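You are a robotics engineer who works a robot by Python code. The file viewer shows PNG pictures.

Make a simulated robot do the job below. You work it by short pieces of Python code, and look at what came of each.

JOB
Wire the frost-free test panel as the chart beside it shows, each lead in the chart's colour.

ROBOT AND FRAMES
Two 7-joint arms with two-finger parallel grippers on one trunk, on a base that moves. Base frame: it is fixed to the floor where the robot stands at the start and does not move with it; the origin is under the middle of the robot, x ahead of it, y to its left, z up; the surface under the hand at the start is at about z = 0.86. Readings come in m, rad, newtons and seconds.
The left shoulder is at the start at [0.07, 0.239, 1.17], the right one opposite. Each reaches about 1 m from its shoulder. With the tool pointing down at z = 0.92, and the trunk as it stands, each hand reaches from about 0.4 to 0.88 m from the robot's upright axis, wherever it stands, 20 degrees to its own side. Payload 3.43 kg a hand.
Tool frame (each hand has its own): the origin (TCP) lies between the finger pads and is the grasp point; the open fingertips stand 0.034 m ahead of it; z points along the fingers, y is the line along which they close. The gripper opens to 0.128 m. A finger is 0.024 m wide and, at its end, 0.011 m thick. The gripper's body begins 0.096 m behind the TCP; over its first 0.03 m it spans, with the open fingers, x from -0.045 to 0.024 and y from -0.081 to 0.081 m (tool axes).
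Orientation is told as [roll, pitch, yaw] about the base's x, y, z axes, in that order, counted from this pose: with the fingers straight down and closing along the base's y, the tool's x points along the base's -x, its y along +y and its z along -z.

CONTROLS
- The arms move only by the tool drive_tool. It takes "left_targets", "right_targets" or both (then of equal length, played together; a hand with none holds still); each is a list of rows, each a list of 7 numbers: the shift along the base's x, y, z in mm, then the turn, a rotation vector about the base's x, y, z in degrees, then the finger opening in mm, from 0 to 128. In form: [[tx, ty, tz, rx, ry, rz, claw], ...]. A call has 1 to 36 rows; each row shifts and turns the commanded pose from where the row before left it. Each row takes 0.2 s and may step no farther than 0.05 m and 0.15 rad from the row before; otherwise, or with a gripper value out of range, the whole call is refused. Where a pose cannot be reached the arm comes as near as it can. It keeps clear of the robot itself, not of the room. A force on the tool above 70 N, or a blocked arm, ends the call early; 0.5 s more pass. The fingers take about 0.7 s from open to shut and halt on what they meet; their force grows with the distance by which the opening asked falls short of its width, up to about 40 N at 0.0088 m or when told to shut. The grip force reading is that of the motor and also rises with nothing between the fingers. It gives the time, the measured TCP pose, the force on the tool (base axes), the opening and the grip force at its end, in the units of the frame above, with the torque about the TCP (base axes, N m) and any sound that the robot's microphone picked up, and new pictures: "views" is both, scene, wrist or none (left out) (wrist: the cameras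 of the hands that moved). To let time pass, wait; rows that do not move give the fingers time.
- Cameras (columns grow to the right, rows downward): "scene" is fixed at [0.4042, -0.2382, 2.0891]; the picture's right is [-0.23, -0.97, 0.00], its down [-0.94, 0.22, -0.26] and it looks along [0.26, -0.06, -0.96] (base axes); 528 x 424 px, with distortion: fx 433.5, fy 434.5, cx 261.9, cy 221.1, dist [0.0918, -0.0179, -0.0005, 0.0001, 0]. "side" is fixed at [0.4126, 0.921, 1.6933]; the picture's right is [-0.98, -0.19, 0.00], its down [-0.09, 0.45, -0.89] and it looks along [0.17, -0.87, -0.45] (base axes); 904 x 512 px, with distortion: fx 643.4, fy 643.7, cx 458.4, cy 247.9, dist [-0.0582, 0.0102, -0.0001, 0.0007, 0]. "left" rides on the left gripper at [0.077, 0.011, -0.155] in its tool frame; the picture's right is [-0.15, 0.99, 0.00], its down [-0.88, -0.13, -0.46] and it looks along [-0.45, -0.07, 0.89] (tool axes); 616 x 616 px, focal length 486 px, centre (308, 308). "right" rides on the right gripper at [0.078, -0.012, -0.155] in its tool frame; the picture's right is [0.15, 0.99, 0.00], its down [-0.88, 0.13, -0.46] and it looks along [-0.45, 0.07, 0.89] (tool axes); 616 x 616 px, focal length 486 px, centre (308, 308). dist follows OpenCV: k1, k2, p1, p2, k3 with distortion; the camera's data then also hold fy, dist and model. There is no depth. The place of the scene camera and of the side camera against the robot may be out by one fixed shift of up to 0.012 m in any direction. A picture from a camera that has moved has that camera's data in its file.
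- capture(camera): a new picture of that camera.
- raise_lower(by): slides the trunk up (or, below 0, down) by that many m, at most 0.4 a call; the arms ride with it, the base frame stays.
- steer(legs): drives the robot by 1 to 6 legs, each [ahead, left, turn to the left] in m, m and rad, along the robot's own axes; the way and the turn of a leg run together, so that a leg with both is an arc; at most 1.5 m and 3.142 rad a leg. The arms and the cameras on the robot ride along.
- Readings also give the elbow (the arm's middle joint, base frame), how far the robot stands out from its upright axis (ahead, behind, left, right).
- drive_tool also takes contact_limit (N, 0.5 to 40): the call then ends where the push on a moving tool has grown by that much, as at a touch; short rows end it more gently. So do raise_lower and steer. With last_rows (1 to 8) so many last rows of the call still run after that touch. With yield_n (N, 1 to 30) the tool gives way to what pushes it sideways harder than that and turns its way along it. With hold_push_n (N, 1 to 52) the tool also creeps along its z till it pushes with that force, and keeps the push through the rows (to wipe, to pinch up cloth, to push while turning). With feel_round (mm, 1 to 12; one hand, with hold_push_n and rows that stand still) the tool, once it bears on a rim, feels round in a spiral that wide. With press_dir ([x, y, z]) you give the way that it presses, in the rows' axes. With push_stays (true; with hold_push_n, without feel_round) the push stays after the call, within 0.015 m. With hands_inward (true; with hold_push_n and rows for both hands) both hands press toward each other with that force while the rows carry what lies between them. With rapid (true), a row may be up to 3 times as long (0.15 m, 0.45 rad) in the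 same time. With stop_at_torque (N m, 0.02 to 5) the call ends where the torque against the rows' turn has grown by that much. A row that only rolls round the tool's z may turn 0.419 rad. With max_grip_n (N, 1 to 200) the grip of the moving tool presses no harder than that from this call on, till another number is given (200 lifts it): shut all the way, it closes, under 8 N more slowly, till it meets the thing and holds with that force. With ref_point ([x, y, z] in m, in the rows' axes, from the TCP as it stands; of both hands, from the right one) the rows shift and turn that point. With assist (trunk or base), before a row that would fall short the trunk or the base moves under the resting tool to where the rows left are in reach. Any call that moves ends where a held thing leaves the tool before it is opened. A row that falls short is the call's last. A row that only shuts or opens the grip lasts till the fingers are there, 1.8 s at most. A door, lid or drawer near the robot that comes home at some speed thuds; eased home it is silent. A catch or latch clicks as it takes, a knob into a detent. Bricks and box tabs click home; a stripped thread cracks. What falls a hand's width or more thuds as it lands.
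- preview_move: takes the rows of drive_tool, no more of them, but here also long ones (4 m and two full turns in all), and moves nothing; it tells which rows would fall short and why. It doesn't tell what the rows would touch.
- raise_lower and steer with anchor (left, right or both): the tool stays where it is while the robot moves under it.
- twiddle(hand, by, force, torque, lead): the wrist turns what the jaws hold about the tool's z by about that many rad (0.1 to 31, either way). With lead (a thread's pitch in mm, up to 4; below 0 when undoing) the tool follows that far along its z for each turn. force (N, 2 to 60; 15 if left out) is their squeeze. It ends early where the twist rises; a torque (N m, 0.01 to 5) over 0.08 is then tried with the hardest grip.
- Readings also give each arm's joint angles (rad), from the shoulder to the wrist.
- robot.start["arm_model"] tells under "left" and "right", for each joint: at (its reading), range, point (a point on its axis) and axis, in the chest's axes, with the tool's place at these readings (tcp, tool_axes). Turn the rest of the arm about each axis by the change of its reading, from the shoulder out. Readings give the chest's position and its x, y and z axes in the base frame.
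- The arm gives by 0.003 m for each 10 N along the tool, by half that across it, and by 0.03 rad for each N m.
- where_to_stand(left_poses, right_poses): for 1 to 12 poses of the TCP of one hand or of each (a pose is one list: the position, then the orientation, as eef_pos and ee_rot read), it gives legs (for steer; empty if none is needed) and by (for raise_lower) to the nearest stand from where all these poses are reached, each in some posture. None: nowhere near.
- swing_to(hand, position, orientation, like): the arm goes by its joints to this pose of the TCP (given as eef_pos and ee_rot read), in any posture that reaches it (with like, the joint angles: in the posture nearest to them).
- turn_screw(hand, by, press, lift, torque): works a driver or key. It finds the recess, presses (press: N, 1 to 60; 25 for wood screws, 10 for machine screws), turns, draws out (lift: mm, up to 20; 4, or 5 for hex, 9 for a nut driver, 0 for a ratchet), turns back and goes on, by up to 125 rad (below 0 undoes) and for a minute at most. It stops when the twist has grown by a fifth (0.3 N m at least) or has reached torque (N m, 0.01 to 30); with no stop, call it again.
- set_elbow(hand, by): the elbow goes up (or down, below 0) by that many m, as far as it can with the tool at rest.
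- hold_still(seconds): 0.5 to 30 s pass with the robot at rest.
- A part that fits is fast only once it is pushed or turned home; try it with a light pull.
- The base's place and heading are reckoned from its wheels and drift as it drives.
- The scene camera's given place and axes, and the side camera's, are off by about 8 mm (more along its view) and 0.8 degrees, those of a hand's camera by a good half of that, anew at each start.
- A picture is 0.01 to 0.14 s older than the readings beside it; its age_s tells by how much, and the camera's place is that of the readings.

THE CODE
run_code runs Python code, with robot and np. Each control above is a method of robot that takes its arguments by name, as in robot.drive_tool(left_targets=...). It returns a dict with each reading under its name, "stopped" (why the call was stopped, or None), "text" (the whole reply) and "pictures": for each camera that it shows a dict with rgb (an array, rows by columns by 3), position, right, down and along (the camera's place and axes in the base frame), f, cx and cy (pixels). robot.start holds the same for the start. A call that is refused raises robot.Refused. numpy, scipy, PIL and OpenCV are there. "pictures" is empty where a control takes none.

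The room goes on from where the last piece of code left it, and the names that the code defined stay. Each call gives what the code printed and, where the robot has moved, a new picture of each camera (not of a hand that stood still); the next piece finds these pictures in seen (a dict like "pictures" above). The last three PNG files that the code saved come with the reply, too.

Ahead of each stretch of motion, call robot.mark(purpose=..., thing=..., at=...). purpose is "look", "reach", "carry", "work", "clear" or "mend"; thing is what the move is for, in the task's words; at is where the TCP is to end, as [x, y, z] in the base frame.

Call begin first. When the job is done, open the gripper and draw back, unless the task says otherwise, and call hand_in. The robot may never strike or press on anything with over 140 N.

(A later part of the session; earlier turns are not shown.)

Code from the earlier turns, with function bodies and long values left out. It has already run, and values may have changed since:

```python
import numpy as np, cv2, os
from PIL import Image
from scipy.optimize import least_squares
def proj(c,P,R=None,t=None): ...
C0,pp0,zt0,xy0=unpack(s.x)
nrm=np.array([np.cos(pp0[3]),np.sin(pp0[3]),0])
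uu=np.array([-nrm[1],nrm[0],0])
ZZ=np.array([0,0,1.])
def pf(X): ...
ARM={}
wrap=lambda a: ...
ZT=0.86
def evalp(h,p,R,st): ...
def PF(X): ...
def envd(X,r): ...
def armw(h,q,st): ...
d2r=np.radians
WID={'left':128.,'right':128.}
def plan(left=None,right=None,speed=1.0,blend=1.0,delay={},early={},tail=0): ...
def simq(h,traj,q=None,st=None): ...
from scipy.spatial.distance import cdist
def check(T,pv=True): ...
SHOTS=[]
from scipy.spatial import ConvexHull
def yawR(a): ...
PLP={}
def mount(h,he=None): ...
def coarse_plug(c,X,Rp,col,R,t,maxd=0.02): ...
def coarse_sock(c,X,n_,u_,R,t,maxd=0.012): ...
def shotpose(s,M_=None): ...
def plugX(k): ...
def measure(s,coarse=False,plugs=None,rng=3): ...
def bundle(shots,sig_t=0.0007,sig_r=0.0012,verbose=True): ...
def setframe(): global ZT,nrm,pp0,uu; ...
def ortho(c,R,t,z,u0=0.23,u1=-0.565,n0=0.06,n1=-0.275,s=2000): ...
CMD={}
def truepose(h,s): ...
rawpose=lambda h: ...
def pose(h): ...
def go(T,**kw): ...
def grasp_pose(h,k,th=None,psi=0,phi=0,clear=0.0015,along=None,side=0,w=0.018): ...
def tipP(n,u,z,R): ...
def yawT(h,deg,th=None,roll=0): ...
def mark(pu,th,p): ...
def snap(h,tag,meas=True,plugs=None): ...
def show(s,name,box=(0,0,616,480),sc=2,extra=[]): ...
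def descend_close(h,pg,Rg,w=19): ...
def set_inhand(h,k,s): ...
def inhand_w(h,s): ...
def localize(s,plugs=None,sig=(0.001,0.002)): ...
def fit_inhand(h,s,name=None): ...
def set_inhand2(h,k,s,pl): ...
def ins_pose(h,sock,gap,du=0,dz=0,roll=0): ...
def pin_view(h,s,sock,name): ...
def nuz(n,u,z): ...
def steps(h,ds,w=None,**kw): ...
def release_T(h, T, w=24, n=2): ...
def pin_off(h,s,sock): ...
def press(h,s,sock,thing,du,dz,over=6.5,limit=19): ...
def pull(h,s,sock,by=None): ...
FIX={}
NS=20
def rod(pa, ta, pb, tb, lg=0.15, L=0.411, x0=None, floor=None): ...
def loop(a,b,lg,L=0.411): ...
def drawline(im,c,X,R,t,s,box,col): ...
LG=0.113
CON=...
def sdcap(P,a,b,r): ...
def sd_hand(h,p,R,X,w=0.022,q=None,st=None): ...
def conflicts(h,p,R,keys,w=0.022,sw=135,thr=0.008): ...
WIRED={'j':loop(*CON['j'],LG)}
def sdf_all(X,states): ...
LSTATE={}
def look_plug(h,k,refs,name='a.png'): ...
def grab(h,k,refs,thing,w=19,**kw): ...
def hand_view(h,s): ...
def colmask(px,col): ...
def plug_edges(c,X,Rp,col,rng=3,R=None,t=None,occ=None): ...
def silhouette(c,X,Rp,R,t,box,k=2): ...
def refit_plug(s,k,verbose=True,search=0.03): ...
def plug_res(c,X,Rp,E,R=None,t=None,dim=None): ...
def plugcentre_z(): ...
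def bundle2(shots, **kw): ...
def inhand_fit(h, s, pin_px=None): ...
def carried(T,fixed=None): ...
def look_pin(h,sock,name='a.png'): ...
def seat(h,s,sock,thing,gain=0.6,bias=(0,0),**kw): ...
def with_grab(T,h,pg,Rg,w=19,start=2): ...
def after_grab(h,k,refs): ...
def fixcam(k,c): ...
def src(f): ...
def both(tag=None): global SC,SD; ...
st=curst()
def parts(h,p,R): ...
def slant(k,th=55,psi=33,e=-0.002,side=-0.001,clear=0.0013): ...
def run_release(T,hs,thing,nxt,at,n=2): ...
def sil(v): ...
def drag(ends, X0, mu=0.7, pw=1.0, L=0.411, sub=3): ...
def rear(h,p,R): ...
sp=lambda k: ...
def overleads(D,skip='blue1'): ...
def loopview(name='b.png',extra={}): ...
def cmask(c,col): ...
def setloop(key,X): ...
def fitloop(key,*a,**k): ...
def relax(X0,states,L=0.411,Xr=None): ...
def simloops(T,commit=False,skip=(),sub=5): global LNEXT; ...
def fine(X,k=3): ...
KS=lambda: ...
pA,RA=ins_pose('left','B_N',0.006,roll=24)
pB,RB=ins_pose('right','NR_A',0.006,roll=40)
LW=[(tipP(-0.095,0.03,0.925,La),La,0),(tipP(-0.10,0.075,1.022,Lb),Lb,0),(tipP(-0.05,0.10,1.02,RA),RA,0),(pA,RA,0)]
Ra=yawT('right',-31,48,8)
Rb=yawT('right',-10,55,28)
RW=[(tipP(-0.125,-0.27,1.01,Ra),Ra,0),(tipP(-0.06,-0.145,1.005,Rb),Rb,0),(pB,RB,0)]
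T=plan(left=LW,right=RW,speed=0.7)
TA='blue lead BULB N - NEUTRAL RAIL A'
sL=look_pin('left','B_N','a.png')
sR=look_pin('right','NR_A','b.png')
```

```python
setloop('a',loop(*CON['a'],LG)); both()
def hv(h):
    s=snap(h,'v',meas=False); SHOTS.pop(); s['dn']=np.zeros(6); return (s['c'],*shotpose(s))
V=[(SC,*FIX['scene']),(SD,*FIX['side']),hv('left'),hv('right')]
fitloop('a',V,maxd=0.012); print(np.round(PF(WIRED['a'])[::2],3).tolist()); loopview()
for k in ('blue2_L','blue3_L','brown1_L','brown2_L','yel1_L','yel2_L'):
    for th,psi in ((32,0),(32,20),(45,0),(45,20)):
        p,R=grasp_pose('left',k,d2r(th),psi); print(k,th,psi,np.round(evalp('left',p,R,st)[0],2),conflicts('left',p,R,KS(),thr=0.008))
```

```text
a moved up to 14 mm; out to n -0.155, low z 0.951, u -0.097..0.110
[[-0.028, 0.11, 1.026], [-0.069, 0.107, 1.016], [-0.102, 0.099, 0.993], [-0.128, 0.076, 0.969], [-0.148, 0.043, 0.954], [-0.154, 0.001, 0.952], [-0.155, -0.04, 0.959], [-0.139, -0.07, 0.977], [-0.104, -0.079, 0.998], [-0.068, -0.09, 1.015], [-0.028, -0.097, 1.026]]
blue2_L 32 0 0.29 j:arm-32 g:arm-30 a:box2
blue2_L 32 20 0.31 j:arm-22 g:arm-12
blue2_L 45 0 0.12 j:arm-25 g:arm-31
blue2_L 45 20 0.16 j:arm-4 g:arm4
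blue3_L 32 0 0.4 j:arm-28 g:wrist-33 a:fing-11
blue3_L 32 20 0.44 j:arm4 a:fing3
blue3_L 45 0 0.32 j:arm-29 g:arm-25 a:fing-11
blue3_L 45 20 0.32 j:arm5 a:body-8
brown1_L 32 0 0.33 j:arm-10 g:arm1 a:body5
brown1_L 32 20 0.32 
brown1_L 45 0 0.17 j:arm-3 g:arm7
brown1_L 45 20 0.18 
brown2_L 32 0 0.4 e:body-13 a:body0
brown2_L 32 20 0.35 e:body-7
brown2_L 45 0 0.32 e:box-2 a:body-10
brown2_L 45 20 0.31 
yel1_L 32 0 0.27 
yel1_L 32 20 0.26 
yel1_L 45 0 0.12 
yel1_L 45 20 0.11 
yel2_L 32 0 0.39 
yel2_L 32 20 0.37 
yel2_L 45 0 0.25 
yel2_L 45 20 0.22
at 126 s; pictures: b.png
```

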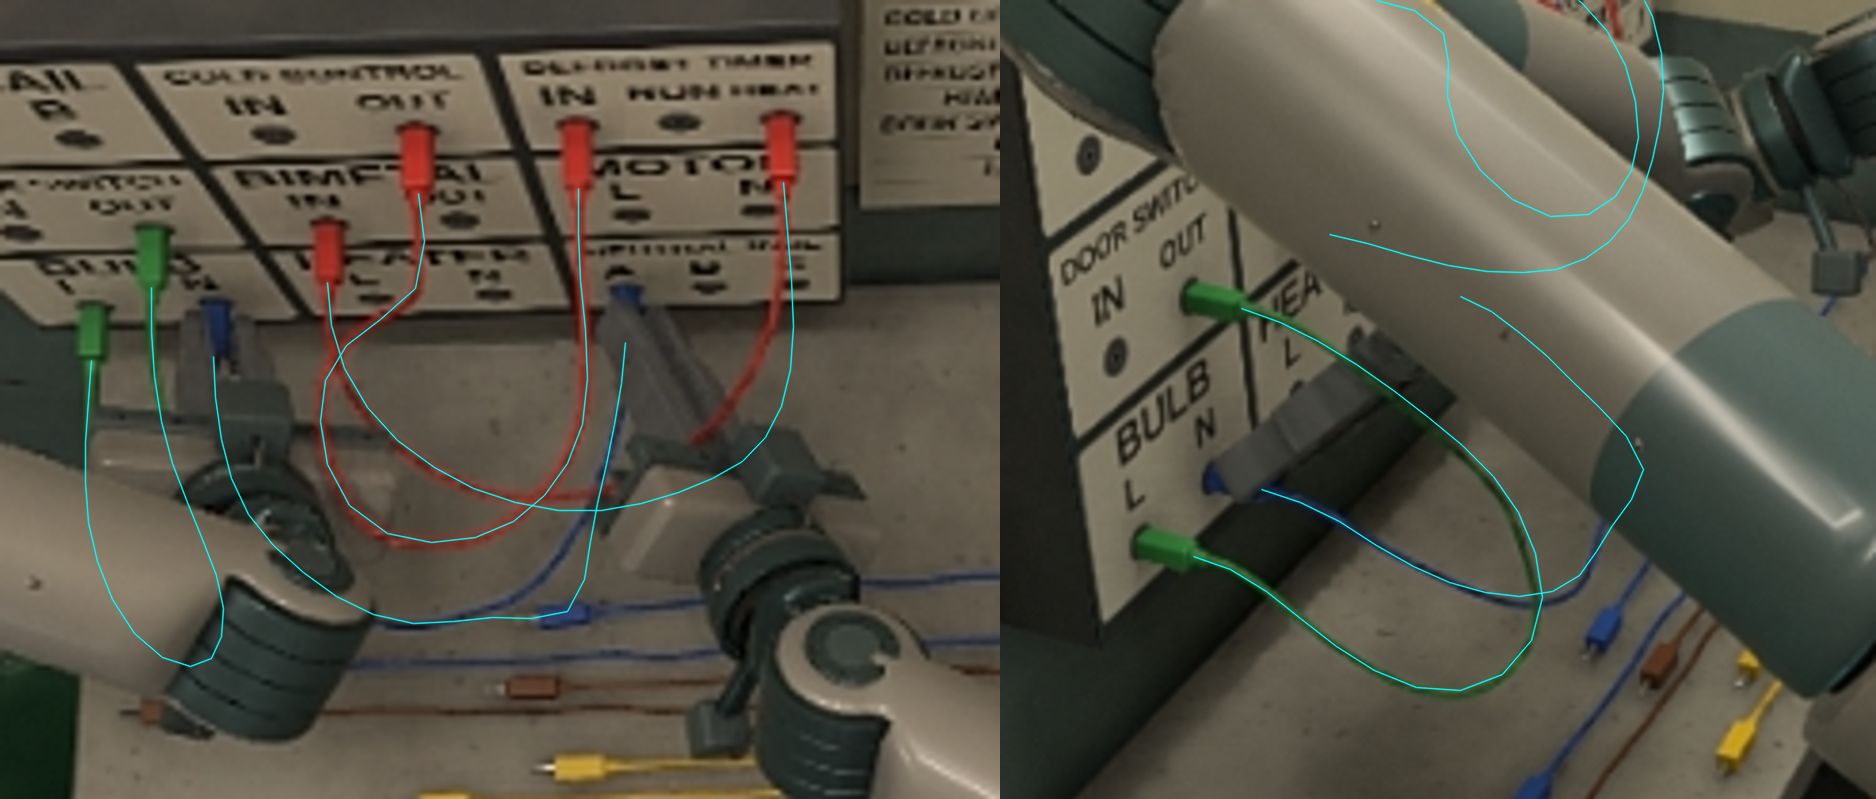

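```python
setloop('a',loop(*CON['a'],LG))
def scan(h,sock,ths,rolls,keys=None,thr=0.005):
    P=sp(sock)
    for th in ths:
        for roll in rolls:
            R=yawT(h,0,th,roll); p=tipP(-0.014,P[1],P[2],R); print(sock,h[0],th,roll,np.round(evalp(h,p,R,st),2)[:1 if h=='left' else 2],conflicts(h,p,R,keys or KS(),thr=thr))
scan('left','H_N',(32,45,55),(-20,0,20))
scan('right','H_N',(40,55),(0,30,50))
scan('right','NR_B',(40,50,55),(0,20,35))
scan('right','NR_C',(40,50,55),(0,20,35))
```

```text
H_N l 32 -20 [0.52] j:wrist-15 g:fing-7
H_N l 32 0 [0.61] j:body-8
H_N l 32 20 [0.47] j:wrist-35
H_N l 45 -20 [0.41] j:wrist-16 g:fing-5
H_N l 45 0 [0.53] j:wrist-17 g:body1
H_N l 45 20 [0.45] j:wrist-20 g:body-10
H_N l 55 -20 [0.37] j:wrist-5 g:body-7
H_N l 55 0 [0.46] j:wrist-13 g:body-10
H_N l 55 20 [0.39] j:body-1 g:body-19
H_N r 40 0 [0.67 0.23] j:body-8
H_N r 40 30 [0.64 0.16] j:wrist-1 g:body-3
H_N r 40 50 [0.65 0.13] g:wrist-15
H_N r 55 0 [0.44 0.21] j:wrist-13 g:body-10
H_N r 55 30 [0.36 0.15] j:body0 g:body-21
H_N r 55 50 [0.29 0.13] g:body-19
NR_B r 40 0 [0.65 0.15] g:body-13
NR_B r 40 20 [0.68 0.12] g:body-14
NR_B r 40 35 [0.71 0.1 ] 
NR_B r 50 0 [0.52 0.14] g:body-19
NR_B r 50 20 [0.55 0.11] g:body-19
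NR_B r 50 35 [0.58 0.09] 
NR_B r 55 0 [0.42 0.13] g:body-22
NR_B r 55 20 [0.48 0.11] g:body-13
NR_B r 55 35 [0.52 0.09] 
NR_C r 40 0 [0.66 0.13] g:body-13
NR_C r 40 20 [0.71 0.1 ] 
NR_C r 40 35 [0.76 0.08] 
NR_C r 50 0 [0.54 0.12] g:body-13
NR_C r 50 20 [0.58 0.09] 
NR_C r 50 35 [0.62 0.08] 
NR_C r 55 0 [0.44 0.11] g:body-6
NR_C r 55 20 [0.53 0.09] 
NR_C r 55 35 [0.56 0.07]
at 126 s; pictures: none, as the robot has not moved
```

```python
WID['left']=24; WID['right']=22
def back(h,up=0.034,out=0.022):
    p,R=pose(h); v=-R[:,2]; v=v-(v@nrm)*nrm; v/=np.linalg.norm(v); return (p-out*nrm+up*v,R,WID[h])
def opened(T,hs,n=2):
    for h in T:
        p,R,w=T[h][0]; T[h]=[T[h][0]]+[(p,R,w)]*n+T[h][1:]
    return T
for th,psi in ((45,22),(42,25),(48,28)):
    pgL,RgL=grasp_pose('left','blue2_L',d2r(th),psi); phL=pgL+nuz(-0.004,0,0.018)
    L1=yawT('left',5,45,15); L2=yawT('left',28,42,0); L3=yawT('left',52,th,0)
    LW=[back('left',0.022,0.03),(tipP(-0.12,0.07,1.04,L1),L1,26),(tipP(-0.20,0.03,1.01,L2),L2,28),(tipP(-0.19,-0.03,0.905,L3),L3,30),(phL,RgL,30)]
    R1=yawT('right',-14,52,25); R2=yawT('right',-42,42,0); R3=yawT('right',-62,35,0)
    RW=[back('right',0.022,0.03),(tipP(-0.10,-0.18,1.04,R1),R1,24),(tipP(-0.115,-0.33,1.06,R2),R2,24),(tipP(-0.10,-0.46,1.09,R3),R3,24)]
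    T=opened(plan(left=LW,right=RW,early={'right':3}),ARM); print('--',th,psi); check(T,False); simloops(T)
```

```text
-- 45 22
left rows 18 {'h_panel': 32, 'h_table': 43} jointmargin 0.17 (j2) qend [ 1.77 -0.23 -2.15  1.27 -1.36  1.82 -0.26]
right rows 18 {'h_panel': 39, 'a_rwall': 22} jointmargin 0.24 (j4) qend [ 2.12  0.66 -2.05  1.6  -1.76  1.45 -1.53]
arm-arm min 64 mm at row 9; tips apart max 0.468
 loop j min gap -1 mm, max push 14 mm, end [ 6.  1. -7.] 3:l.body/0 4:l.body/9 5:l.box/5 17:l.arm/0 18:l.arm/4
 loop e min gap 0 mm, max push 15 mm, end [-2.  3.  1.] 1:l.fing/12 2:l.fing/13 3:l.fing/13 4:l.fing/15 5:l.fing/13 6:l.fing/11 7:l.fing/7
 loop g min gap -13 mm, max push 42 mm, end [ 1. -0. -1.] 1:r.body/42 2:r.body/42 3:r.box/42
 loop a min gap 13 mm, max push 0 mm, end [0. 0. 0.] 
-- 42 25
left rows 18 {'h_panel': 32, 'h_table': 44} jointmargin 0.20 (j2) qend [ 1.81 -0.2  -2.16  1.34 -1.35  1.74 -0.27]
right rows 18 {'h_panel': 39, 'a_rwall': 22} jointmargin 0.24 (j4) qend [ 2.12  0.66 -2.05  1.6  -1.76  1.45 -1.53]
arm-arm min 66 mm at row 9; tips apart max 0.470
 loop j min gap -1 mm, max push 14 mm, end [ 4.  1. -5.] 3:l.body/0 4:l.body/9 5:l.box/6 17:l.arm/0 18:l.arm/0
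 loop e min gap 0 mm, max push 14 mm, end [-1.  3.  1.] 1:l.fing/12 2:l.fing/13 3:l.fing/13 4:l.fing/14 5:l.fing/12 6:l.fing/12 7:l.fing/8
 loop g min gap -13 mm, max push 42 mm, end [ 1. -0. -1.] 1:r.body/42 2:r.body/42 3:r.box/42
 loop a min gap 13 mm, max push 0 mm, end [0. 0. 0.] 
-- 48 28
left rows 18 {'h_panel': 32, 'h_table': 41} jointmargin 0.16 (j2) qend [ 1.77 -0.24 -2.16  1.32 -1.42  1.83 -0.29]
right rows 18 {'h_panel': 39, 'a_rwall': 22} jointmargin 0.24 (j4) qend [ 2.12  0.66 -2.05  1.6  -1.76  1.45 -1.53]
arm-arm min 66 mm at row 9; tips apart max 0.470
 loop j min gap -1 mm, max push 15 mm, end [-1.  1.  2.] 3:l.body/0 4:l.body/9 5:l.box/6
 loop e min gap 0 mm, max push 14 mm, end [-1.  3.  1.] 1:l.fing/12 2:l.fing/13 3:l.fing/13 4:l.fing/14 5:l.fing/12 6:l.fing/12 7:l.fing/8
 loop g min gap -13 mm, max push 42 mm, end [ 1. -0. -1.] 1:r.body/42 2:r.body/42 3:r.box/42
 loop a min gap 13 mm, max push 0 mm, end [0. 0. 0.]
at 126 s; pictures: none, as the robot has not moved
```

```python
th,psi=42,25
pgL,RgL=grasp_pose('left','blue2_L',d2r(th),psi); phL=pgL+nuz(-0.004,0,0.018)
L1=yawT('left',3,45,12); L2=yawT('left',28,42,0); L3=yawT('left',52,th,0)
LW=[back('left',0.02,0.035),(tipP(-0.12,0.075,1.04,L1),L1,26),(tipP(-0.20,0.03,1.01,L2),L2,28),(tipP(-0.19,-0.03,0.905,L3),L3,30),(phL,RgL,30)]
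R1=yawT('right',-22,52,15); R2=yawT('right',-50,42,0); R3=yawT('right',-66,35,0)
RW=[back('right',0.02,0.035),(tipP(-0.10,-0.18,1.035,R1),R1,24),(tipP(-0.11,-0.33,1.06,R2),R2,24),(tipP(-0.10,-0.455,1.09,R3),R3,24)]
T=opened(plan(left=LW,right=RW,early={'right':2}),ARM); check(T); simloops(T)
Q=simq('right',T['right']); print([int(envd(*armw('right',q,st))['rwall']*1000) for q in Q])
T2={'left':T['left']+[(pgL,RgL,26)],'right':T['right']+T['right'][-1:]}; check(T2)
```

```text
left rows 18 {'h_panel': 32, 'h_table': 44} jointmargin 0.20 (j2) qend [ 1.81 -0.2  -2.15  1.34 -1.36  1.74 -0.27]
right rows 18 {'h_panel': 39, 'a_rwall': 27} jointmargin 0.24 (j4) qend [ 2.08  0.64 -2.    1.58 -1.78  1.52 -1.47]
arm-arm min 23 mm at row 9; tips apart max 0.459
preview: every row is in reach
 loop j min gap 0 mm, max push 10 mm, end [ 4.  1. -5.] 3:l.body/0 4:l.body/6 17:l.arm/0 18:l.arm/1
 loop e min gap 0 mm, max push 19 mm, end [-2.  4.  1.] 1:l.fing/12 2:l.fing/13 3:l.fing/13 4:l.fing/15 5:l.fing/19 6:l.fing/17 7:l.fing/13 8:l.fing/4
 loop g min gap -13 mm, max push 42 mm, end [ 3. -1. -4.] 1:r.body/42 2:r.body/42 3:r.box/42
 loop a min gap 13 mm, max push 0 mm, end [0. 0. 0.] 
[41, 41, 41, 34, 26, 31, 40, 52, 62, 65, 67, 70, 70, 65, 61, 60, 60, 60, 60]
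left rows 19 {'h_panel': 32, 'h_table': 26} jointmargin 0.19 (j2) qend [ 1.77 -0.21 -2.17  1.32 -1.38  1.73 -0.27]
right rows 19 {'h_panel': 39, 'a_rwall': 27} jointmargin 0.24 (j4) qend [ 2.08  0.64 -2.    1.58 -1.78  1.52 -1.47]
arm-arm min 23 mm at row 9; tips apart max 0.463
preview: every row is in reach
at 126 s; pictures: scene, side
```

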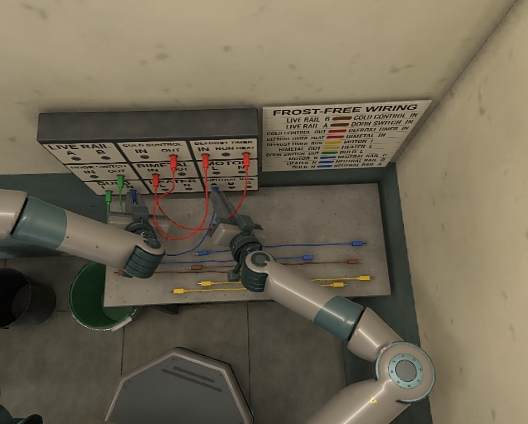

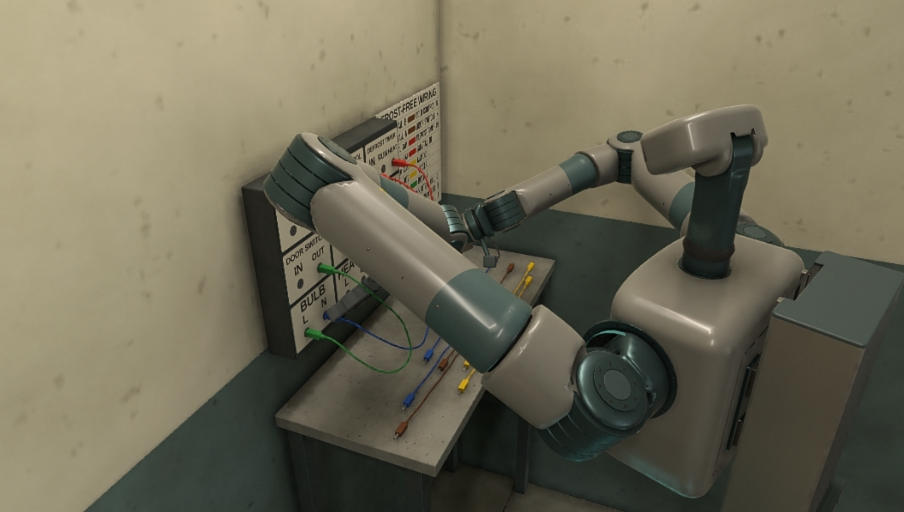

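```python
R1=yawT('right',-22,52,8)
RW=[back('right',0.02,0.035),(tipP(-0.10,-0.18,1.035,R1),R1,24),(tipP(-0.11,-0.33,1.06,R2),R2,24),(tipP(-0.10,-0.455,1.09,R3),R3,24)]
T=opened(plan(left=LW,right=RW,early={'right':3},delay={'left':2}),ARM); check(T)
TB='blue lead HEATER N - NEUTRAL RAIL B'
r=run_release(T,['left','right'],TA,('reach',TB),phL); LSTATE.clear()
s=look_plug('left','blue2_L',['blue3_L','brown1_L'])
```

```text
left rows 20 {'h_panel': 32, 'h_table': 44} jointmargin 0.20 (j2) qend [ 1.81 -0.2  -2.15  1.34 -1.36  1.74 -0.27]
right rows 20 {'h_panel': 39, 'a_rwall': 28} jointmargin 0.25 (j4) qend [ 2.09  0.64 -2.01  1.58 -1.77  1.51 -1.47]
arm-arm min 26 mm at row 10; tips apart max 0.465
preview: every row is in reach
left err mm(n,u,z) [-0.5 -1.4  1.1] deg [ 0.01 -0.18  0.01]
right err mm(n,u,z) [-1.9 -1.1  1.8] deg [-0.07 -0.04 -0.08]
  > left joints allow a turn about the tool's z of: [1.745, -4.363]
  > right joints allow a turn about the tool's z of: [5.76, -2.269]
left tip [-0.0174  0.109   1.0281] F(n,u,z) [-0.4 -0.2  0.7] w 0.0239 g 0.2 q [ 2.17  0.31 -2.2   2.11 -1.86  1.59 -1.26] el [-0.166  0.312  1.391]
right tip [-0.0184 -0.0998  1.0287] F(n,u,z) [-0.1 -0.   0.4] w 0.0214 g 0.0 q [ 1.7   0.67 -1.8   2.04 -2.57  0.62 -1.13] el [-0.451 -0.463  1.21 ]
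t 127.2 chest z 1.1677
left err mm(n,u,z) [-3.2 -1.   0.2] deg [ 0.05  0.07 -0.23]
right err mm(n,u,z) [-1.3 -1.  -0.4] deg [ 0.23  0.25 -0.05]
  > left joints allow a turn about the tool's z of: [2.618, -3.316]
  > right joints allow a turn about the tool's z of: [4.538, -1.571]
left tip [-0.1209 -0.0448  0.8863] F(n,u,z) [-0.2 -1.3 -0.1] w 0.03 g 0.1 q [ 1.82 -0.19 -2.15  1.37 -1.35  1.74 -0.26] el [-0.188  0.092  1.25 ]
right tip [-0.1   -0.455  1.09 ] F(n,u,z) [-0.6  0.1  0.2] w 0.023 g 0.0 q [ 2.1   0.64 -2.01  1.59 -1.76  1.52 -1.46] el [-0.481 -0.44   1.336]
t 131.7 chest z 1.1649
left localized on [] ['blue3_L', 'brown1_L'] dn [ 1.   0.4 -0.1  0.4 -0.2 -2.4] rms 0.64
blue2_L moved n,u mm [-18.1   1.5] yaw to table 2.4 pts 59 rms 1.1 at [-0.135  -0.0436]
at 132 s; pictures: scene, right, left, side, a.png
```

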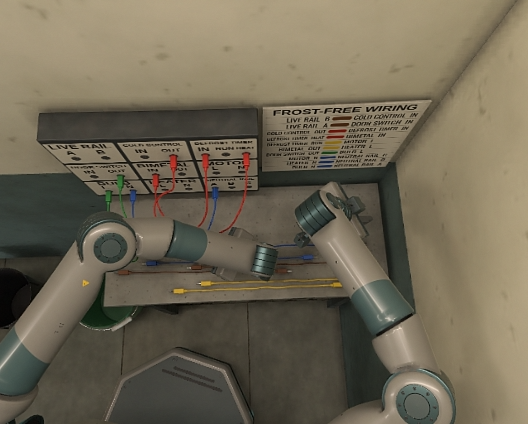

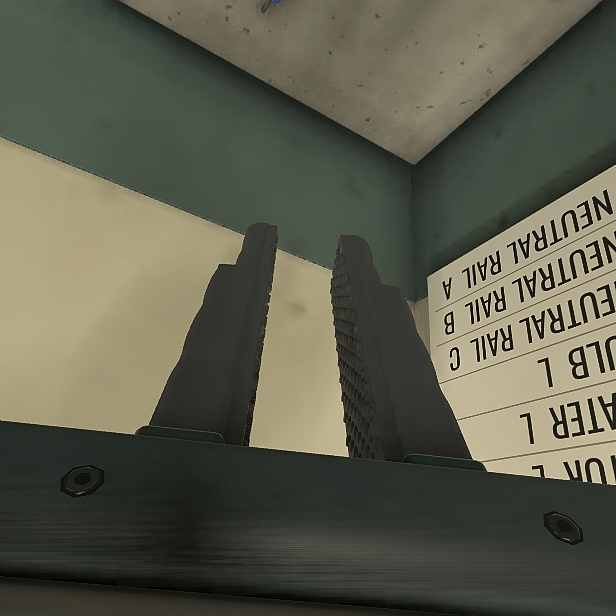

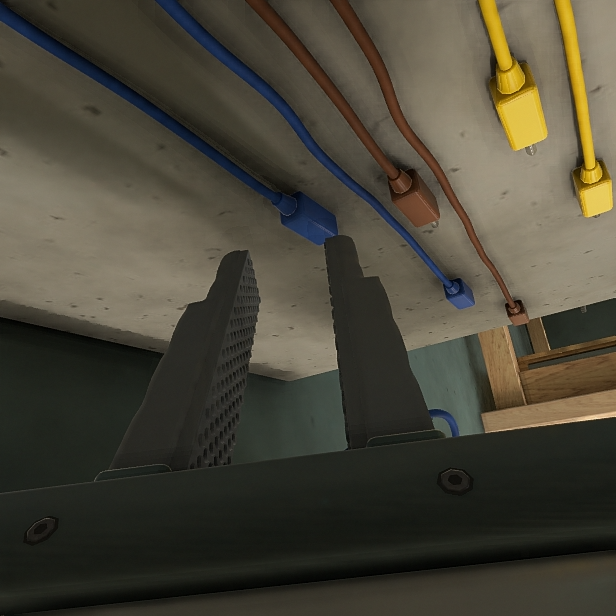

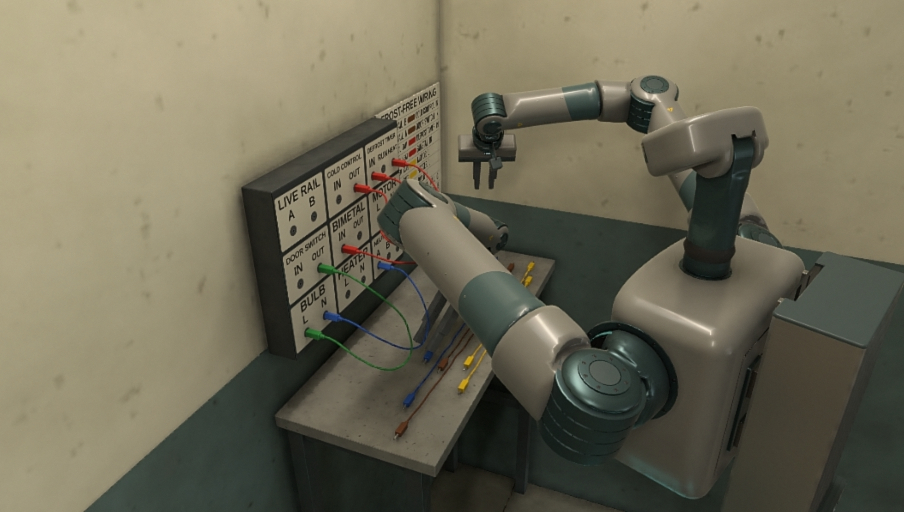

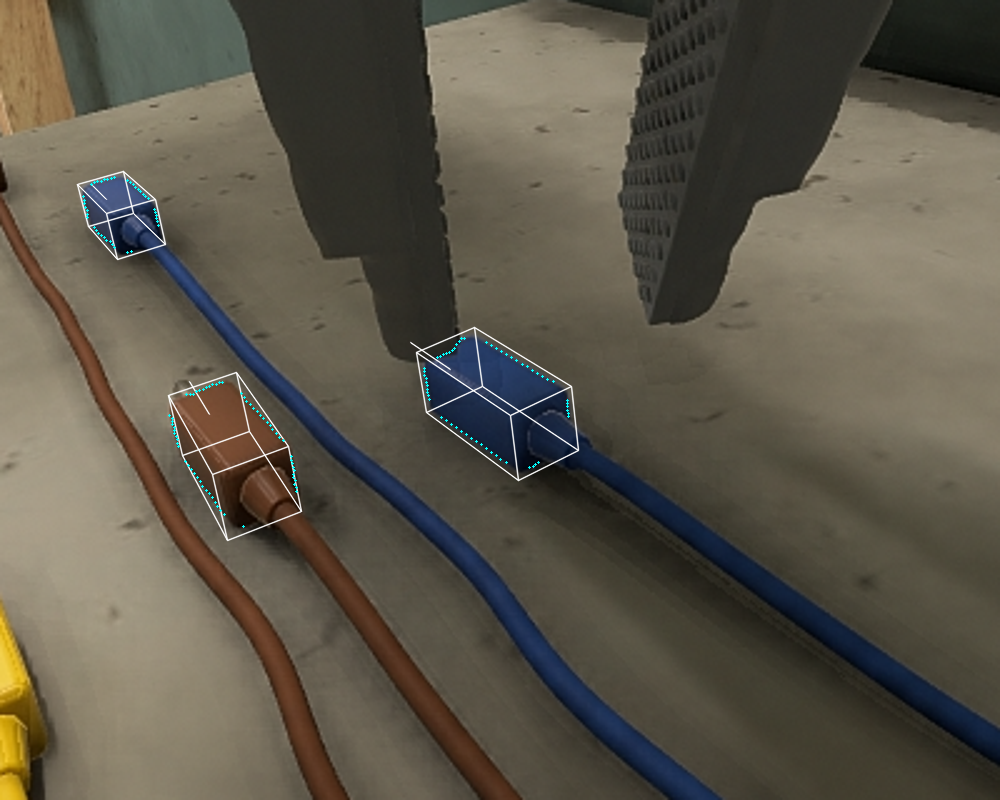

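```python
def finger_occ(h,s,w,grow=0.0012):
    Rm,tm=mount(h); im=np.zeros((616,616),np.uint8)
    for sg in (-1,1):
        P=np.array([[x,sg*y,z] for x in (-0.0116-grow,0.0116+grow) for y in (w/2+0.0006-grow,w/2+0.012+grow) for z in (-0.03,0.034+grow)]); q=proj(s['c'],P,Rm,tm)
        cv2.fillConvexPoly(im,np.round(q[ConvexHull(q).vertices]).astype(np.int32),1)
    return im>0
def refit2(h,s,k,w):
    R,t=shotpose(s); c=s['c']; occ=finger_occ(h,s,w); old=PLP[k].copy(); z=plugX(k)[0][2]
    for rg in(3,2,2):
        E=plug_edges(c,*plugX(k),k[:3],rg,R,t,occ)
        o=least_squares(lambda v:plug_res(c,np.r_[v[:2],z],yawR(v[2]),E,R,t),PLP[k],loss='cauchy',f_scale=0.6,x_scale=[.001,.001,.05]); PLP[k]=o.x
    s['pe'][k]=E; d=np.r_[PLP[k][:2]-old[:2],0]
    print(k,'refit n,u mm',np.round([d@nrm*1000,d@uu*1000],1),'yaw %.1f'%np.degrees(wrap(PLP[k][2]-pp0[3]-(np.pi/2 if k[-1]=='L' else -np.pi/2))),'pts',len(E),'rms %.2f'%np.sqrt(np.mean(o.fun**2)),'at',pf(np.r_[PLP[k][:2],0])[:2])
localize(s,['blue3_L','yel1_L','yel2_L','brown2_L']); refit2('left',s,'blue2_L',0.030); refit2('left',s,'brown1_L',0.030); CMD['left']=truepose('left',s)
show(s,'a.png',(216,40,616,340),3)
R_,t_=shotpose(s); Image.fromarray(ortho(s['c'],R_,t_,ZT+0.002,0.05,-0.15,-0.09,-0.23,5000)).save('b.png')
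```

```text
left localized on [] ['blue3_L', 'yel1_L', 'yel2_L', 'brown2_L'] dn [ 2.   0.1 -0.3  0.4 -1.   1.5] rms 0.43
blue2_L refit n,u mm [0.5 0.2] yaw 2.2 pts 48 rms 0.38 at [-0.1346 -0.0434]
brown1_L refit n,u mm [ 0.3 -0.1] yaw -0.9 pts 64 rms 0.54 at [-0.1752 -0.0273]
at 132 s; pictures: a.png, b.png
```

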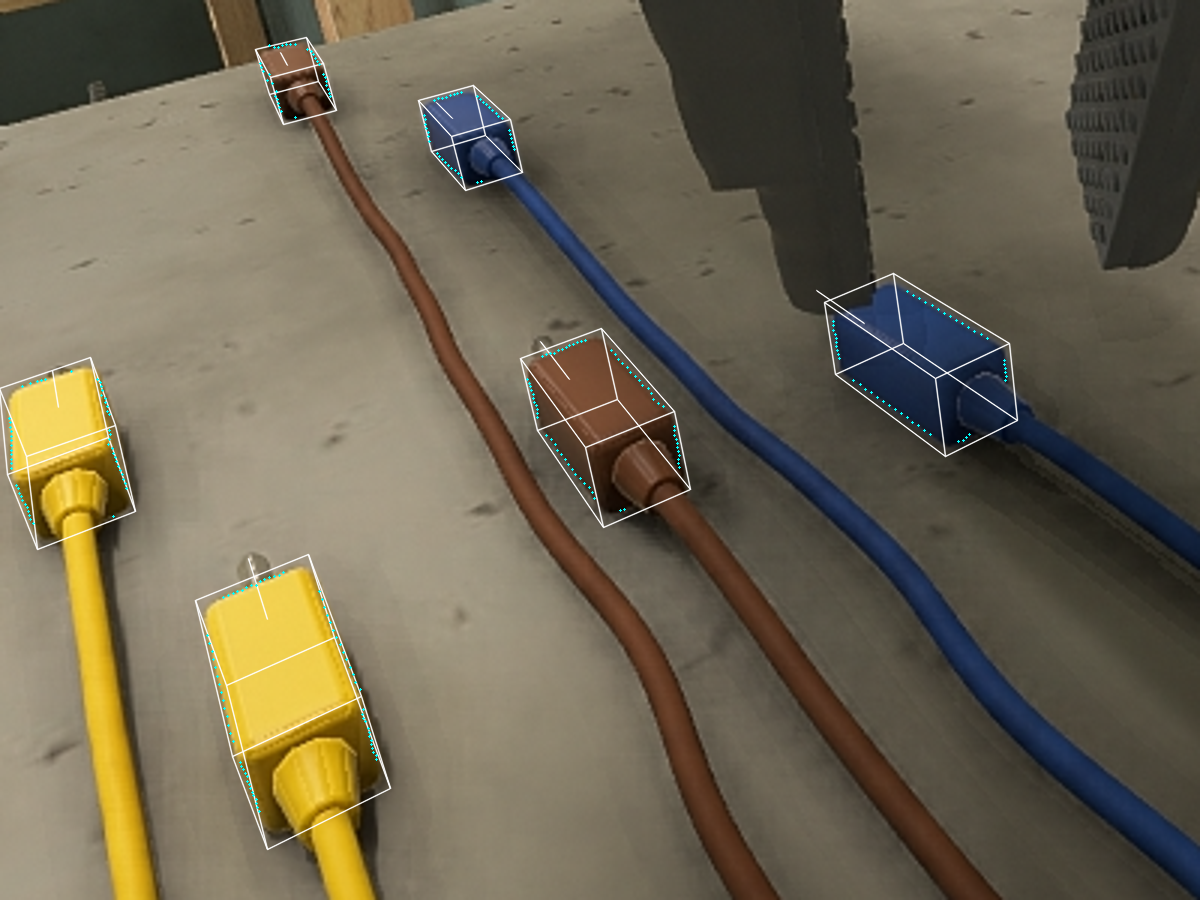

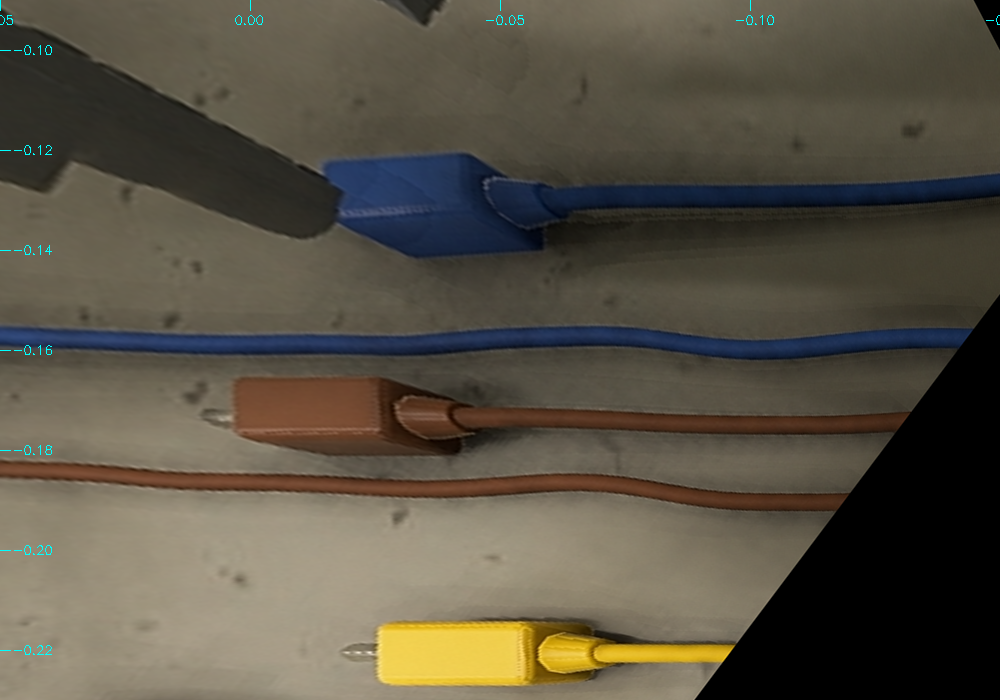

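```python
def descend_close(h,pg,Rg,w=19):
    p,R=pose(h); off=np.linalg.norm((p+0.034*R[:,2]-pg-0.034*Rg[:,2])[:2])
    wp=[(pg+0.0135*ZZ,Rg,w+1)] if off>0.006 else []
    T=plan(**{h:wp+[(pg,Rg,w)]},speed=0.3,blend=0.08); T[h]+=[(pg,Rg,w),(pg,Rg,0)]
    return go(T)
pgL,RgL=grasp_pose('left','blue2_L',d2r(42),14,0,0.0012,0.0012,0.0008); T=plan(left=[(pgL,RgL,21)]); check(T); simloops(T)
g=grab('left','blue2_L',['blue3_L','yel1_L','yel2_L','brown2_L'],TB,w=21,th=d2r(42),psi=14,clear=0.0012,along=0.0012,side=0.0008)
inhand_fit('left',g); Image.fromarray(hand_view('left',g)).save('a.png')
```

```text
left rows 4 {'h_table': 26} jointmargin 0.19 (j2) qend [ 1.74 -0.21 -2.15  1.21 -1.26  1.8  -0.14]
arm-arm min 67 mm at row 1; tips apart max 0.466
preview: every row is in reach
 loop j min gap -3 mm, max push 29 mm, end [ 20.   1. -21.] 1:l.arm/6 2:l.arm/11 3:l.arm/20 4:l.arm/26
 loop g min gap 0 mm, max push 15 mm, end [ 11.  -3. -11.] 2:l.arm/0 3:l.arm/4 4:l.arm/13
clear {'panel': 89, 'wall': 144, 'rwall': 289, 'table': 26}
left err mm(n,u,z) [ 1.7 -1.9  1.6] deg [-0.18  0.03  0.12]
  > left joints allow a turn about the tool's z of: [2.793, -3.316]
left tip [-0.1338 -0.0422  0.868 ] F(n,u,z) [ 0.4 -0.4 -0.1] w 0.0111 g 39.9 q [ 1.75 -0.21 -2.15  1.22 -1.25  1.79 -0.13] el [-0.187  0.088  1.225]
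t 134.9 chest z 1.1649
left localized on [] ['blue3_L', 'yel1_L', 'yel2_L', 'brown2_L'] dn [ 3.1  0.2 -1.1 -0.3 -1.2  1.6] rms 0.64
in hand left [0.0027 0.     0.036 ] 41.7180244204005
left front edge off 2.68 px -> along 0.81 up 0.88 mm
at 135 s; pictures: scene, left, side, a.png
```

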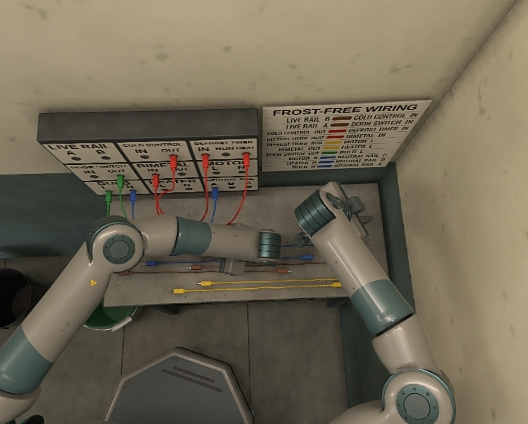

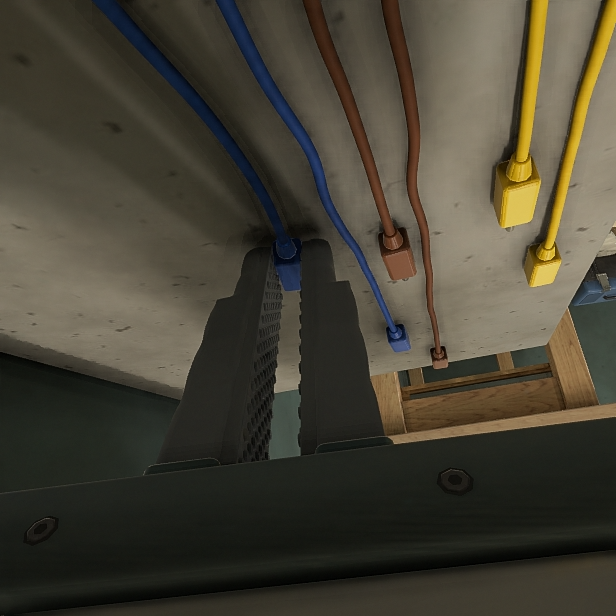

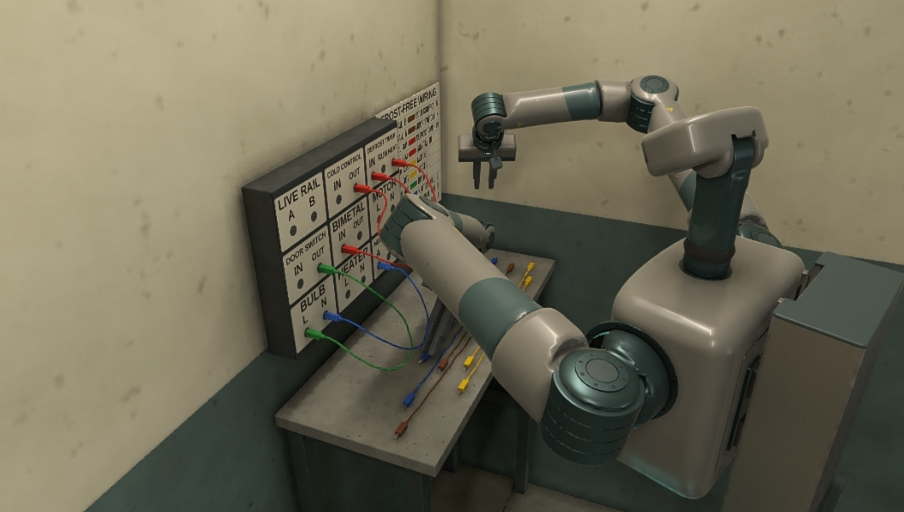

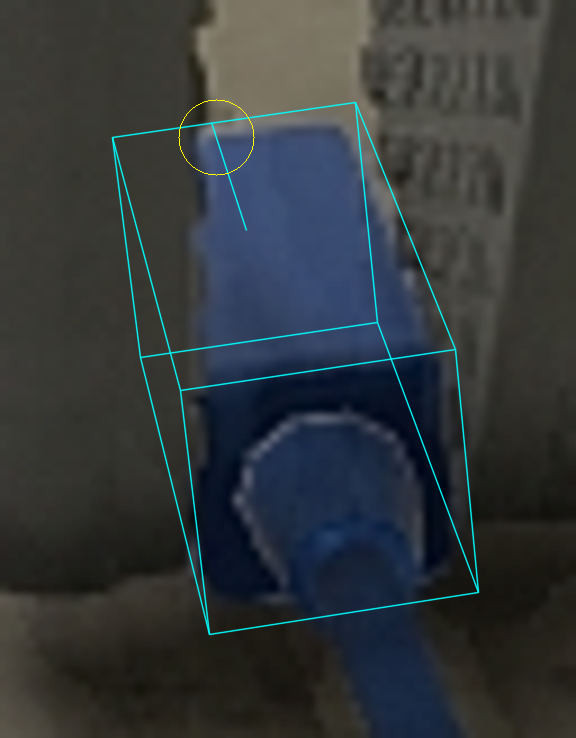

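```python
def lying(k_held_rear,kfree):
    X,Rp=plugX(kfree); a=X-0.014*Rp[:,0]; t=np.linspace(0,1,NS+1)[:,None]; Y=k_held_rear*(1-t)+a*t; Y[1:-1,2]=ZT+0.0025
    return np.vstack([Y,X+0.014*Rp[:,0]])
def overleads(D,skip):
    out={}
    for k in PLP:
        if k.startswith(skip): continue
        X_,Rp=plugX(k); Z=np.array([X_+Rp[:,0]*t for t in np.linspace(-.014,.026,9)]); F=np.vstack([fine(X,4) for X in D])
        out[k]=int(cdist(F,Z).min()*1000)-8
        if k[-1]=='L' and k[:-1]+'R' in PLP:
            b=plugX(k[:-1]+'R')[0]; Y=np.vstack([X_+(b-X_)*t-[0,0,0.004] for t in np.linspace(0.04,0.96,60)]); out[k[:-2]]=int(cdist(F,Y).min()*1000)-4
    return {k:v for k,v in out.items() if v<15}
def dragsim(h,T,kfree,X0=None):
    ends=[rear(h,p_,R_) for p_,R_,w_ in T[h]]; X0=lying(ends[0][0],kfree) if X0 is None else X0; X0=drag([ends[0],ends[0]],X0,sub=2)[-1]
    D=drag(ends,X0); P=PF(D[-1]); d=D[-1][-1]-D[-1][-2]; c_=(D[-1][-1]+D[-1][-2])/2; pl_=np.r_[c_[:2],np.arctan2(d[1],d[0])]
    print(' free plug',np.round((P[-1]+P[-2])/2,3),'yaw %.0f'%np.degrees(wrap(pl_[2]-pp0[3]-(np.pi/2 if kfree[-1]=='L' else -np.pi/2))),overleads(D,kfree[:-2]),np.round(P[::4],3).tolist()); return D,pl_
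pA,RA=ins_pose('left','H_N',0.006,roll=0)
for (y1,y2,y3) in ((72,62,20),(72,45,10)):
    L1=yawT('left',y1,42); L2=yawT('left',y2,42); L3=yawT('left',y3,42)
    LW=[(tipP(-0.178,-0.05,0.915,L1),L1,0),(tipP(-0.18,-0.04,1.0,L2),L2,0),(tipP(-0.09,-0.03,1.015,L3),L3,0),(pA,RA,0)]
    T=plan(left=LW,speed=0.75); check(T,False); simloops(T); D,pl_=dragsim('left',T,'blue2_R')
```

```text
left rows 17 {'h_panel': 47, 'h_table': 26} jointmargin 0.19 (j2) qend [ 2.12  0.23 -2.05  1.95 -1.86  1.39 -1.05]
arm-arm min 32 mm at row 5; tips apart max 0.465
 loop j min gap -20 mm, max push 70 mm, end [ 1. 41. 57.] 1:l.arm/28 12:l.box/0 13:l.box/7 14:l.box/26 15:l.wrist/27 16:l.wrist/49 17:l.wrist/66
 loop g min gap -9 mm, max push 48 mm, end [ 23. -28.  33.] 1:l.arm/15 10:l.body/0 11:l.body/3 12:l.body/10 13:l.fing/18 14:l.fing/26 15:l.fing/32 16:l.fing/41 17:l.fing/46
 loop a min gap 10 mm, max push 0 mm, end [0. 0. 0.] 
 free plug [-0.137 -0.374  0.865] yaw -1 {'blue3': -1, 'blue3_R': -5, 'brown1': 10} [[-0.048, -0.03, 1.026], [-0.106, -0.067, 0.989], [-0.125, -0.129, 0.939], [-0.132, -0.2, 0.898], [-0.135, -0.278, 0.873], [-0.137, -0.36, 0.865]]
left rows 17 {'h_panel': 47, 'h_table': 26} jointmargin 0.19 (j2) qend [ 2.09  0.24 -2.02  1.95 -1.88  1.42 -1.06]
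arm-arm min 45 mm at row 3; tips apart max 0.465
 loop j min gap -20 mm, max push 70 mm, end [ 1. 41. 57.] 1:l.arm/28 14:l.box/0 15:l.box/27 16:l.wrist/33 17:l.wrist/63
 loop g min gap -9 mm, max push 48 mm, end [ 23. -28.  32.] 1:l.arm/15 14:l.fing/0 15:l.fing/13 16:l.fing/32 17:l.fing/43
 loop a min gap 11 mm, max push 0 mm, end [0. 0. 0.] 
 free plug [-0.141 -0.374  0.865] yaw -2 {'blue3': -2, 'blue3_R': -8, 'brown1': 6, 'brown2_R': 13} [[-0.048, -0.03, 1.026], [-0.107, -0.067, 0.989], [-0.126, -0.129, 0.939], [-0.134, -0.2, 0.898], [-0.138, -0.278, 0.873], [-0.141, -0.36, 0.865]]
at 135 s; pictures: none, as the robot has not moved
```

```python
L1=yawT('left',74,42); L2=yawT('left',58,42)
LW=[(tipP(-0.176,-0.048,0.915,L1),L1,0),(tipP(-0.178,-0.025,0.99,L2),L2,0)]
T=plan(left=LW,speed=0.6); D,pl_=dragsim('left',T,'blue2_R')
bak=PLP['blue2_R'].copy(); PLP['blue2_R']=pl_
for th,psi in ((40,0),(42,12),(48,12)):
    pgR,RgR=grasp_pose('right','blue2_R',d2r(th),psi); phR=pgR+nuz(0,0,0.02)
    R1=yawT('right',-72,38); T=plan(left=LW,right=[(tipP(-0.11,-0.45,0.98,R1),R1,24),(phR,RgR,24)],speed=0.6,delay={'right':3},early={'left':2}); print('--',th,psi); check(T,False); simloops(T)
    T2={h:[T[h][-1]]*2 for h in T}
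PLP['blue2_R']=bak
for roll in (-25,-12,0,12,25):
    pA,RA=ins_pose('left','H_N',-0.0136,roll=roll); L3=yawT('left',10,42,roll*0.8)
    T=plan(left=LW+[(tipP(-0.09,-0.03,1.005,L3),L3,0),(pA,RA,0)]); print('roll',roll); simloops(T)
```

```text
free plug [-0.134 -0.426  0.865] yaw 14 {'blue3': -2, 'blue3_R': -6, 'brown1': 9} [[-0.185, -0.037, 0.988], [-0.202, -0.11, 0.959], [-0.194, -0.181, 0.919], [-0.177, -0.255, 0.887], [-0.158, -0.333, 0.869], [-0.137, -0.413, 0.865]]
-- 40 0
left rows 13 {'h_table': 26} jointmargin 0.19 (j2) qend [ 2.02 -0.14 -2.01  1.63 -1.26  1.81 -0.2 ]
right rows 13 {'h_table': 47, 'a_rwall': 58} jointmargin 0.42 (j3) qend [ 1.82  0.57 -2.14  1.75 -2.03  1.49 -0.92]
arm-arm min 3 mm at row 6; tips apart max 0.465
 loop j min gap -21 mm, max push 29 mm, end [ 2. -0. -3.] 1:l.arm/29 2:l.arm/25
 loop g min gap -10 mm, max push 16 mm, end [ 3. -1. -4.] 1:l.arm/16
 loop a min gap 5 mm, max push 0 mm, end [0. 0. 0.] 
-- 42 12
left rows 13 {'h_table': 26} jointmargin 0.19 (j2) qend [ 2.02 -0.14 -2.01  1.63 -1.26  1.81 -0.2 ]
right rows 13 {'h_table': 46, 'a_rwall': 47} jointmargin 0.39 (j3) qend [ 1.84  0.64 -2.18  1.87 -2.18  1.42 -1.01]
arm-arm min 3 mm at row 6; tips apart max 0.465
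 loop j min gap -21 mm, max push 29 mm, end [ 2. -0. -3.] 1:l.arm/29 2:l.arm/25
 loop g min gap -10 mm, max push 16 mm, end [ 3. -1. -4.] 1:l.arm/16
 loop a min gap 5 mm, max push 0 mm, end [0. 0. 0.] 
-- 48 12
left rows 13 {'h_table': 26} jointmargin 0.19 (j2) qend [ 2.02 -0.14 -2.01  1.63 -1.26  1.81 -0.2 ]
right rows 13 {'h_table': 43, 'a_rwall': 54} jointmargin 0.35 (j3) qend [ 1.83  0.6  -2.21  1.9  -2.28  1.48 -0.92]
arm-arm min 3 mm at row 6; tips apart max 0.465
 loop j min gap -21 mm, max push 29 mm, end [ 2. -0. -3.] 1:l.arm/29 2:l.arm/25
 loop g min gap -10 mm, max push 16 mm, end [ 3. -1. -4.] 1:l.arm/16
 loop a min gap 5 mm, max push 0 mm, end [0. 0. 0.] 
roll -25
 loop j min gap -20 mm, max push 31 mm, end [-14. -25.   8.] 1:l.arm/28 11:l.box/0 12:l.box/12 13:l.wrist/21 14:l.wrist/30
 loop g min gap -9 mm, max push 30 mm, end [  8. -21.  20.] 1:l.arm/15 12:l.fing/2 13:l.fing/17 14:l.fing/27
 loop a min gap 4 mm, max push 0 mm, end [0. 0. 0.] 
roll -12
 loop j min gap -27 mm, max push 81 mm, end [22. 43. 31.] 1:l.arm/28 11:l.box/0 12:l.box/26 13:l.wrist/35 14:l.wrist/47
 loop g min gap -9 mm, max push 49 mm, end [ 25. -38.  20.] 1:l.arm/15 11:l.fing/0 12:l.fing/6 13:l.fing/30 14:l.fing/44
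 loop a min gap 4 mm, max push 0 mm, end [0. 0. 0.] 
roll 0
 loop j min gap -20 mm, max push 80 mm, end [ 7. 52. 61.] 1:l.arm/28 11:l.box/3 12:l.box/20 13:l.wrist/46 14:l.wrist/72
 loop g min gap -9 mm, max push 61 mm, end [ 37. -43.  25.] 1:l.arm/15 11:l.fing/1 12:l.fing/8 13:l.fing/40 14:l.fing/56
 loop a min gap 4 mm, max push 0 mm, end [0. 0. 0.] 
roll 12
 loop j min gap -20 mm, max push 55 mm, end [-2. 36. 43.] 1:l.arm/28 11:l.box/0 12:l.box/7 13:l.wrist/29 14:l.wrist/49
 loop g min gap -9 mm, max push 71 mm, end [ 52. -44.  23.] 1:l.arm/15 11:l.body/2 12:l.body/13 13:l.fing/46 14:l.fing/64
 loop a min gap 4 mm, max push 0 mm, end [0. 0. 0.] 
roll 25
 loop j min gap -20 mm, max push 28 mm, end [-3. 13. 13.] 1:l.arm/28 12:l.body/5 13:l.body/18 14:l.wrist/14
 loop g min gap -9 mm, max push 56 mm, end [ 39. -13. -34.] 1:l.arm/15 11:l.body/1 12:l.body/12 13:l.fing/43 14:l.body/51
 loop a min gap 4 mm, max push 0 mm, end [0. 0. 0.]
at 135 s; pictures: none, as the robot has not moved
```

```python
for (n1,z1,y1),(n2,u2,z2,y2) in (((-0.172,0.93,82),(-0.172,-0.03,1.02,78)),((-0.172,0.93,82),(-0.165,-0.02,1.05,65)),((-0.17,0.94,80),(-0.15,-0.02,1.03,60))):
    L1=yawT('left',y1,42); L2=yawT('left',y2,42); L15=yawT('left',(y1*2+y2)/3,42)
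    LW=[(tipP(n1,-0.05,z1,L1),L1,0),(tipP(n1,-0.04,0.985,L15),L15,0),(tipP(n2,u2,z2,L2),L2,0)]
    T=plan(left=LW,speed=0.6); D,pl_=dragsim('left',T,'blue2_R'); check(T,False); simloops(T)
```

```text
free plug [-0.132 -0.428  0.865] yaw 10 {'blue3': 5, 'blue3_R': 2} [[-0.175, -0.043, 1.018], [-0.179, -0.119, 0.987], [-0.172, -0.186, 0.94], [-0.161, -0.257, 0.9], [-0.148, -0.334, 0.874], [-0.134, -0.414, 0.865]]
left rows 9 {'h_table': 26} jointmargin 0.17 (j6) qend [ 2.09 -0.2  -2.15  1.39 -0.98  1.82 -0.16]
arm-arm min -5 mm at row 7; tips apart max 0.465
 loop j min gap -21 mm, max push 29 mm, end [ 2.  0. -3.] 1:l.arm/29 2:l.arm/25
 loop g min gap -11 mm, max push 22 mm, end [-8. 12. 17.] 1:l.arm/17 2:l.arm/11 7:l.body/0 8:l.body/6 9:l.body/18
 loop a min gap 2 mm, max push 0 mm, end [0. 0. 0.] 5:l.fing/0
 free plug [-0.138 -0.4    0.865] yaw 11 {'blue3': 5, 'blue3_R': 1} [[-0.171, -0.033, 1.048], [-0.186, -0.104, 1.013], [-0.181, -0.167, 0.96], [-0.17, -0.233, 0.912], [-0.156, -0.306, 0.879], [-0.14, -0.386, 0.865]]
left rows 10 {'h_table': 26} jointmargin 0.18 (j6) qend [ 2.16 -0.14 -2.08  1.53 -1.09  1.81 -0.28]
arm-arm min 4 mm at row 6; tips apart max 0.465
 loop j min gap -21 mm, max push 29 mm, end [ 1. -0. -2.] 1:l.arm/29 2:l.arm/25
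 loop g min gap -10 mm, max push 46 mm, end [-13.  24.  37.] 1:l.arm/17 2:l.arm/11 7:l.body/1 8:l.body/10 9:l.body/31 10:l.body/42
 loop a min gap 2 mm, max push 0 mm, end [0. 0. 0.] 5:l.fing/0
 free plug [-0.135 -0.409  0.865] yaw 10 {'blue3': 6, 'blue3_R': 1} [[-0.157, -0.032, 1.028], [-0.176, -0.103, 0.995], [-0.173, -0.169, 0.946], [-0.163, -0.239, 0.903], [-0.151, -0.315, 0.875], [-0.137, -0.396, 0.865]]
left rows 10 {'h_table': 26} jointmargin 0.18 (j6) qend [ 2.11 -0.12 -2.06  1.56 -1.19  1.8  -0.31]
arm-arm min 8 mm at row 6; tips apart max 0.465
 loop j min gap -21 mm, max push 29 mm, end [ 3. -0. -4.] 1:l.arm/29 2:l.arm/25
 loop g min gap -10 mm, max push 33 mm, end [-10.  18.  26.] 1:l.arm/17 2:l.arm/10 7:l.body/1 8:l.body/5 9:l.body/20 10:l.body/30
 loop a min gap 2 mm, max push 0 mm, end [0. 0. 0.] 5:l.fing/0
at 135 s; pictures: none, as the robot has not moved
```

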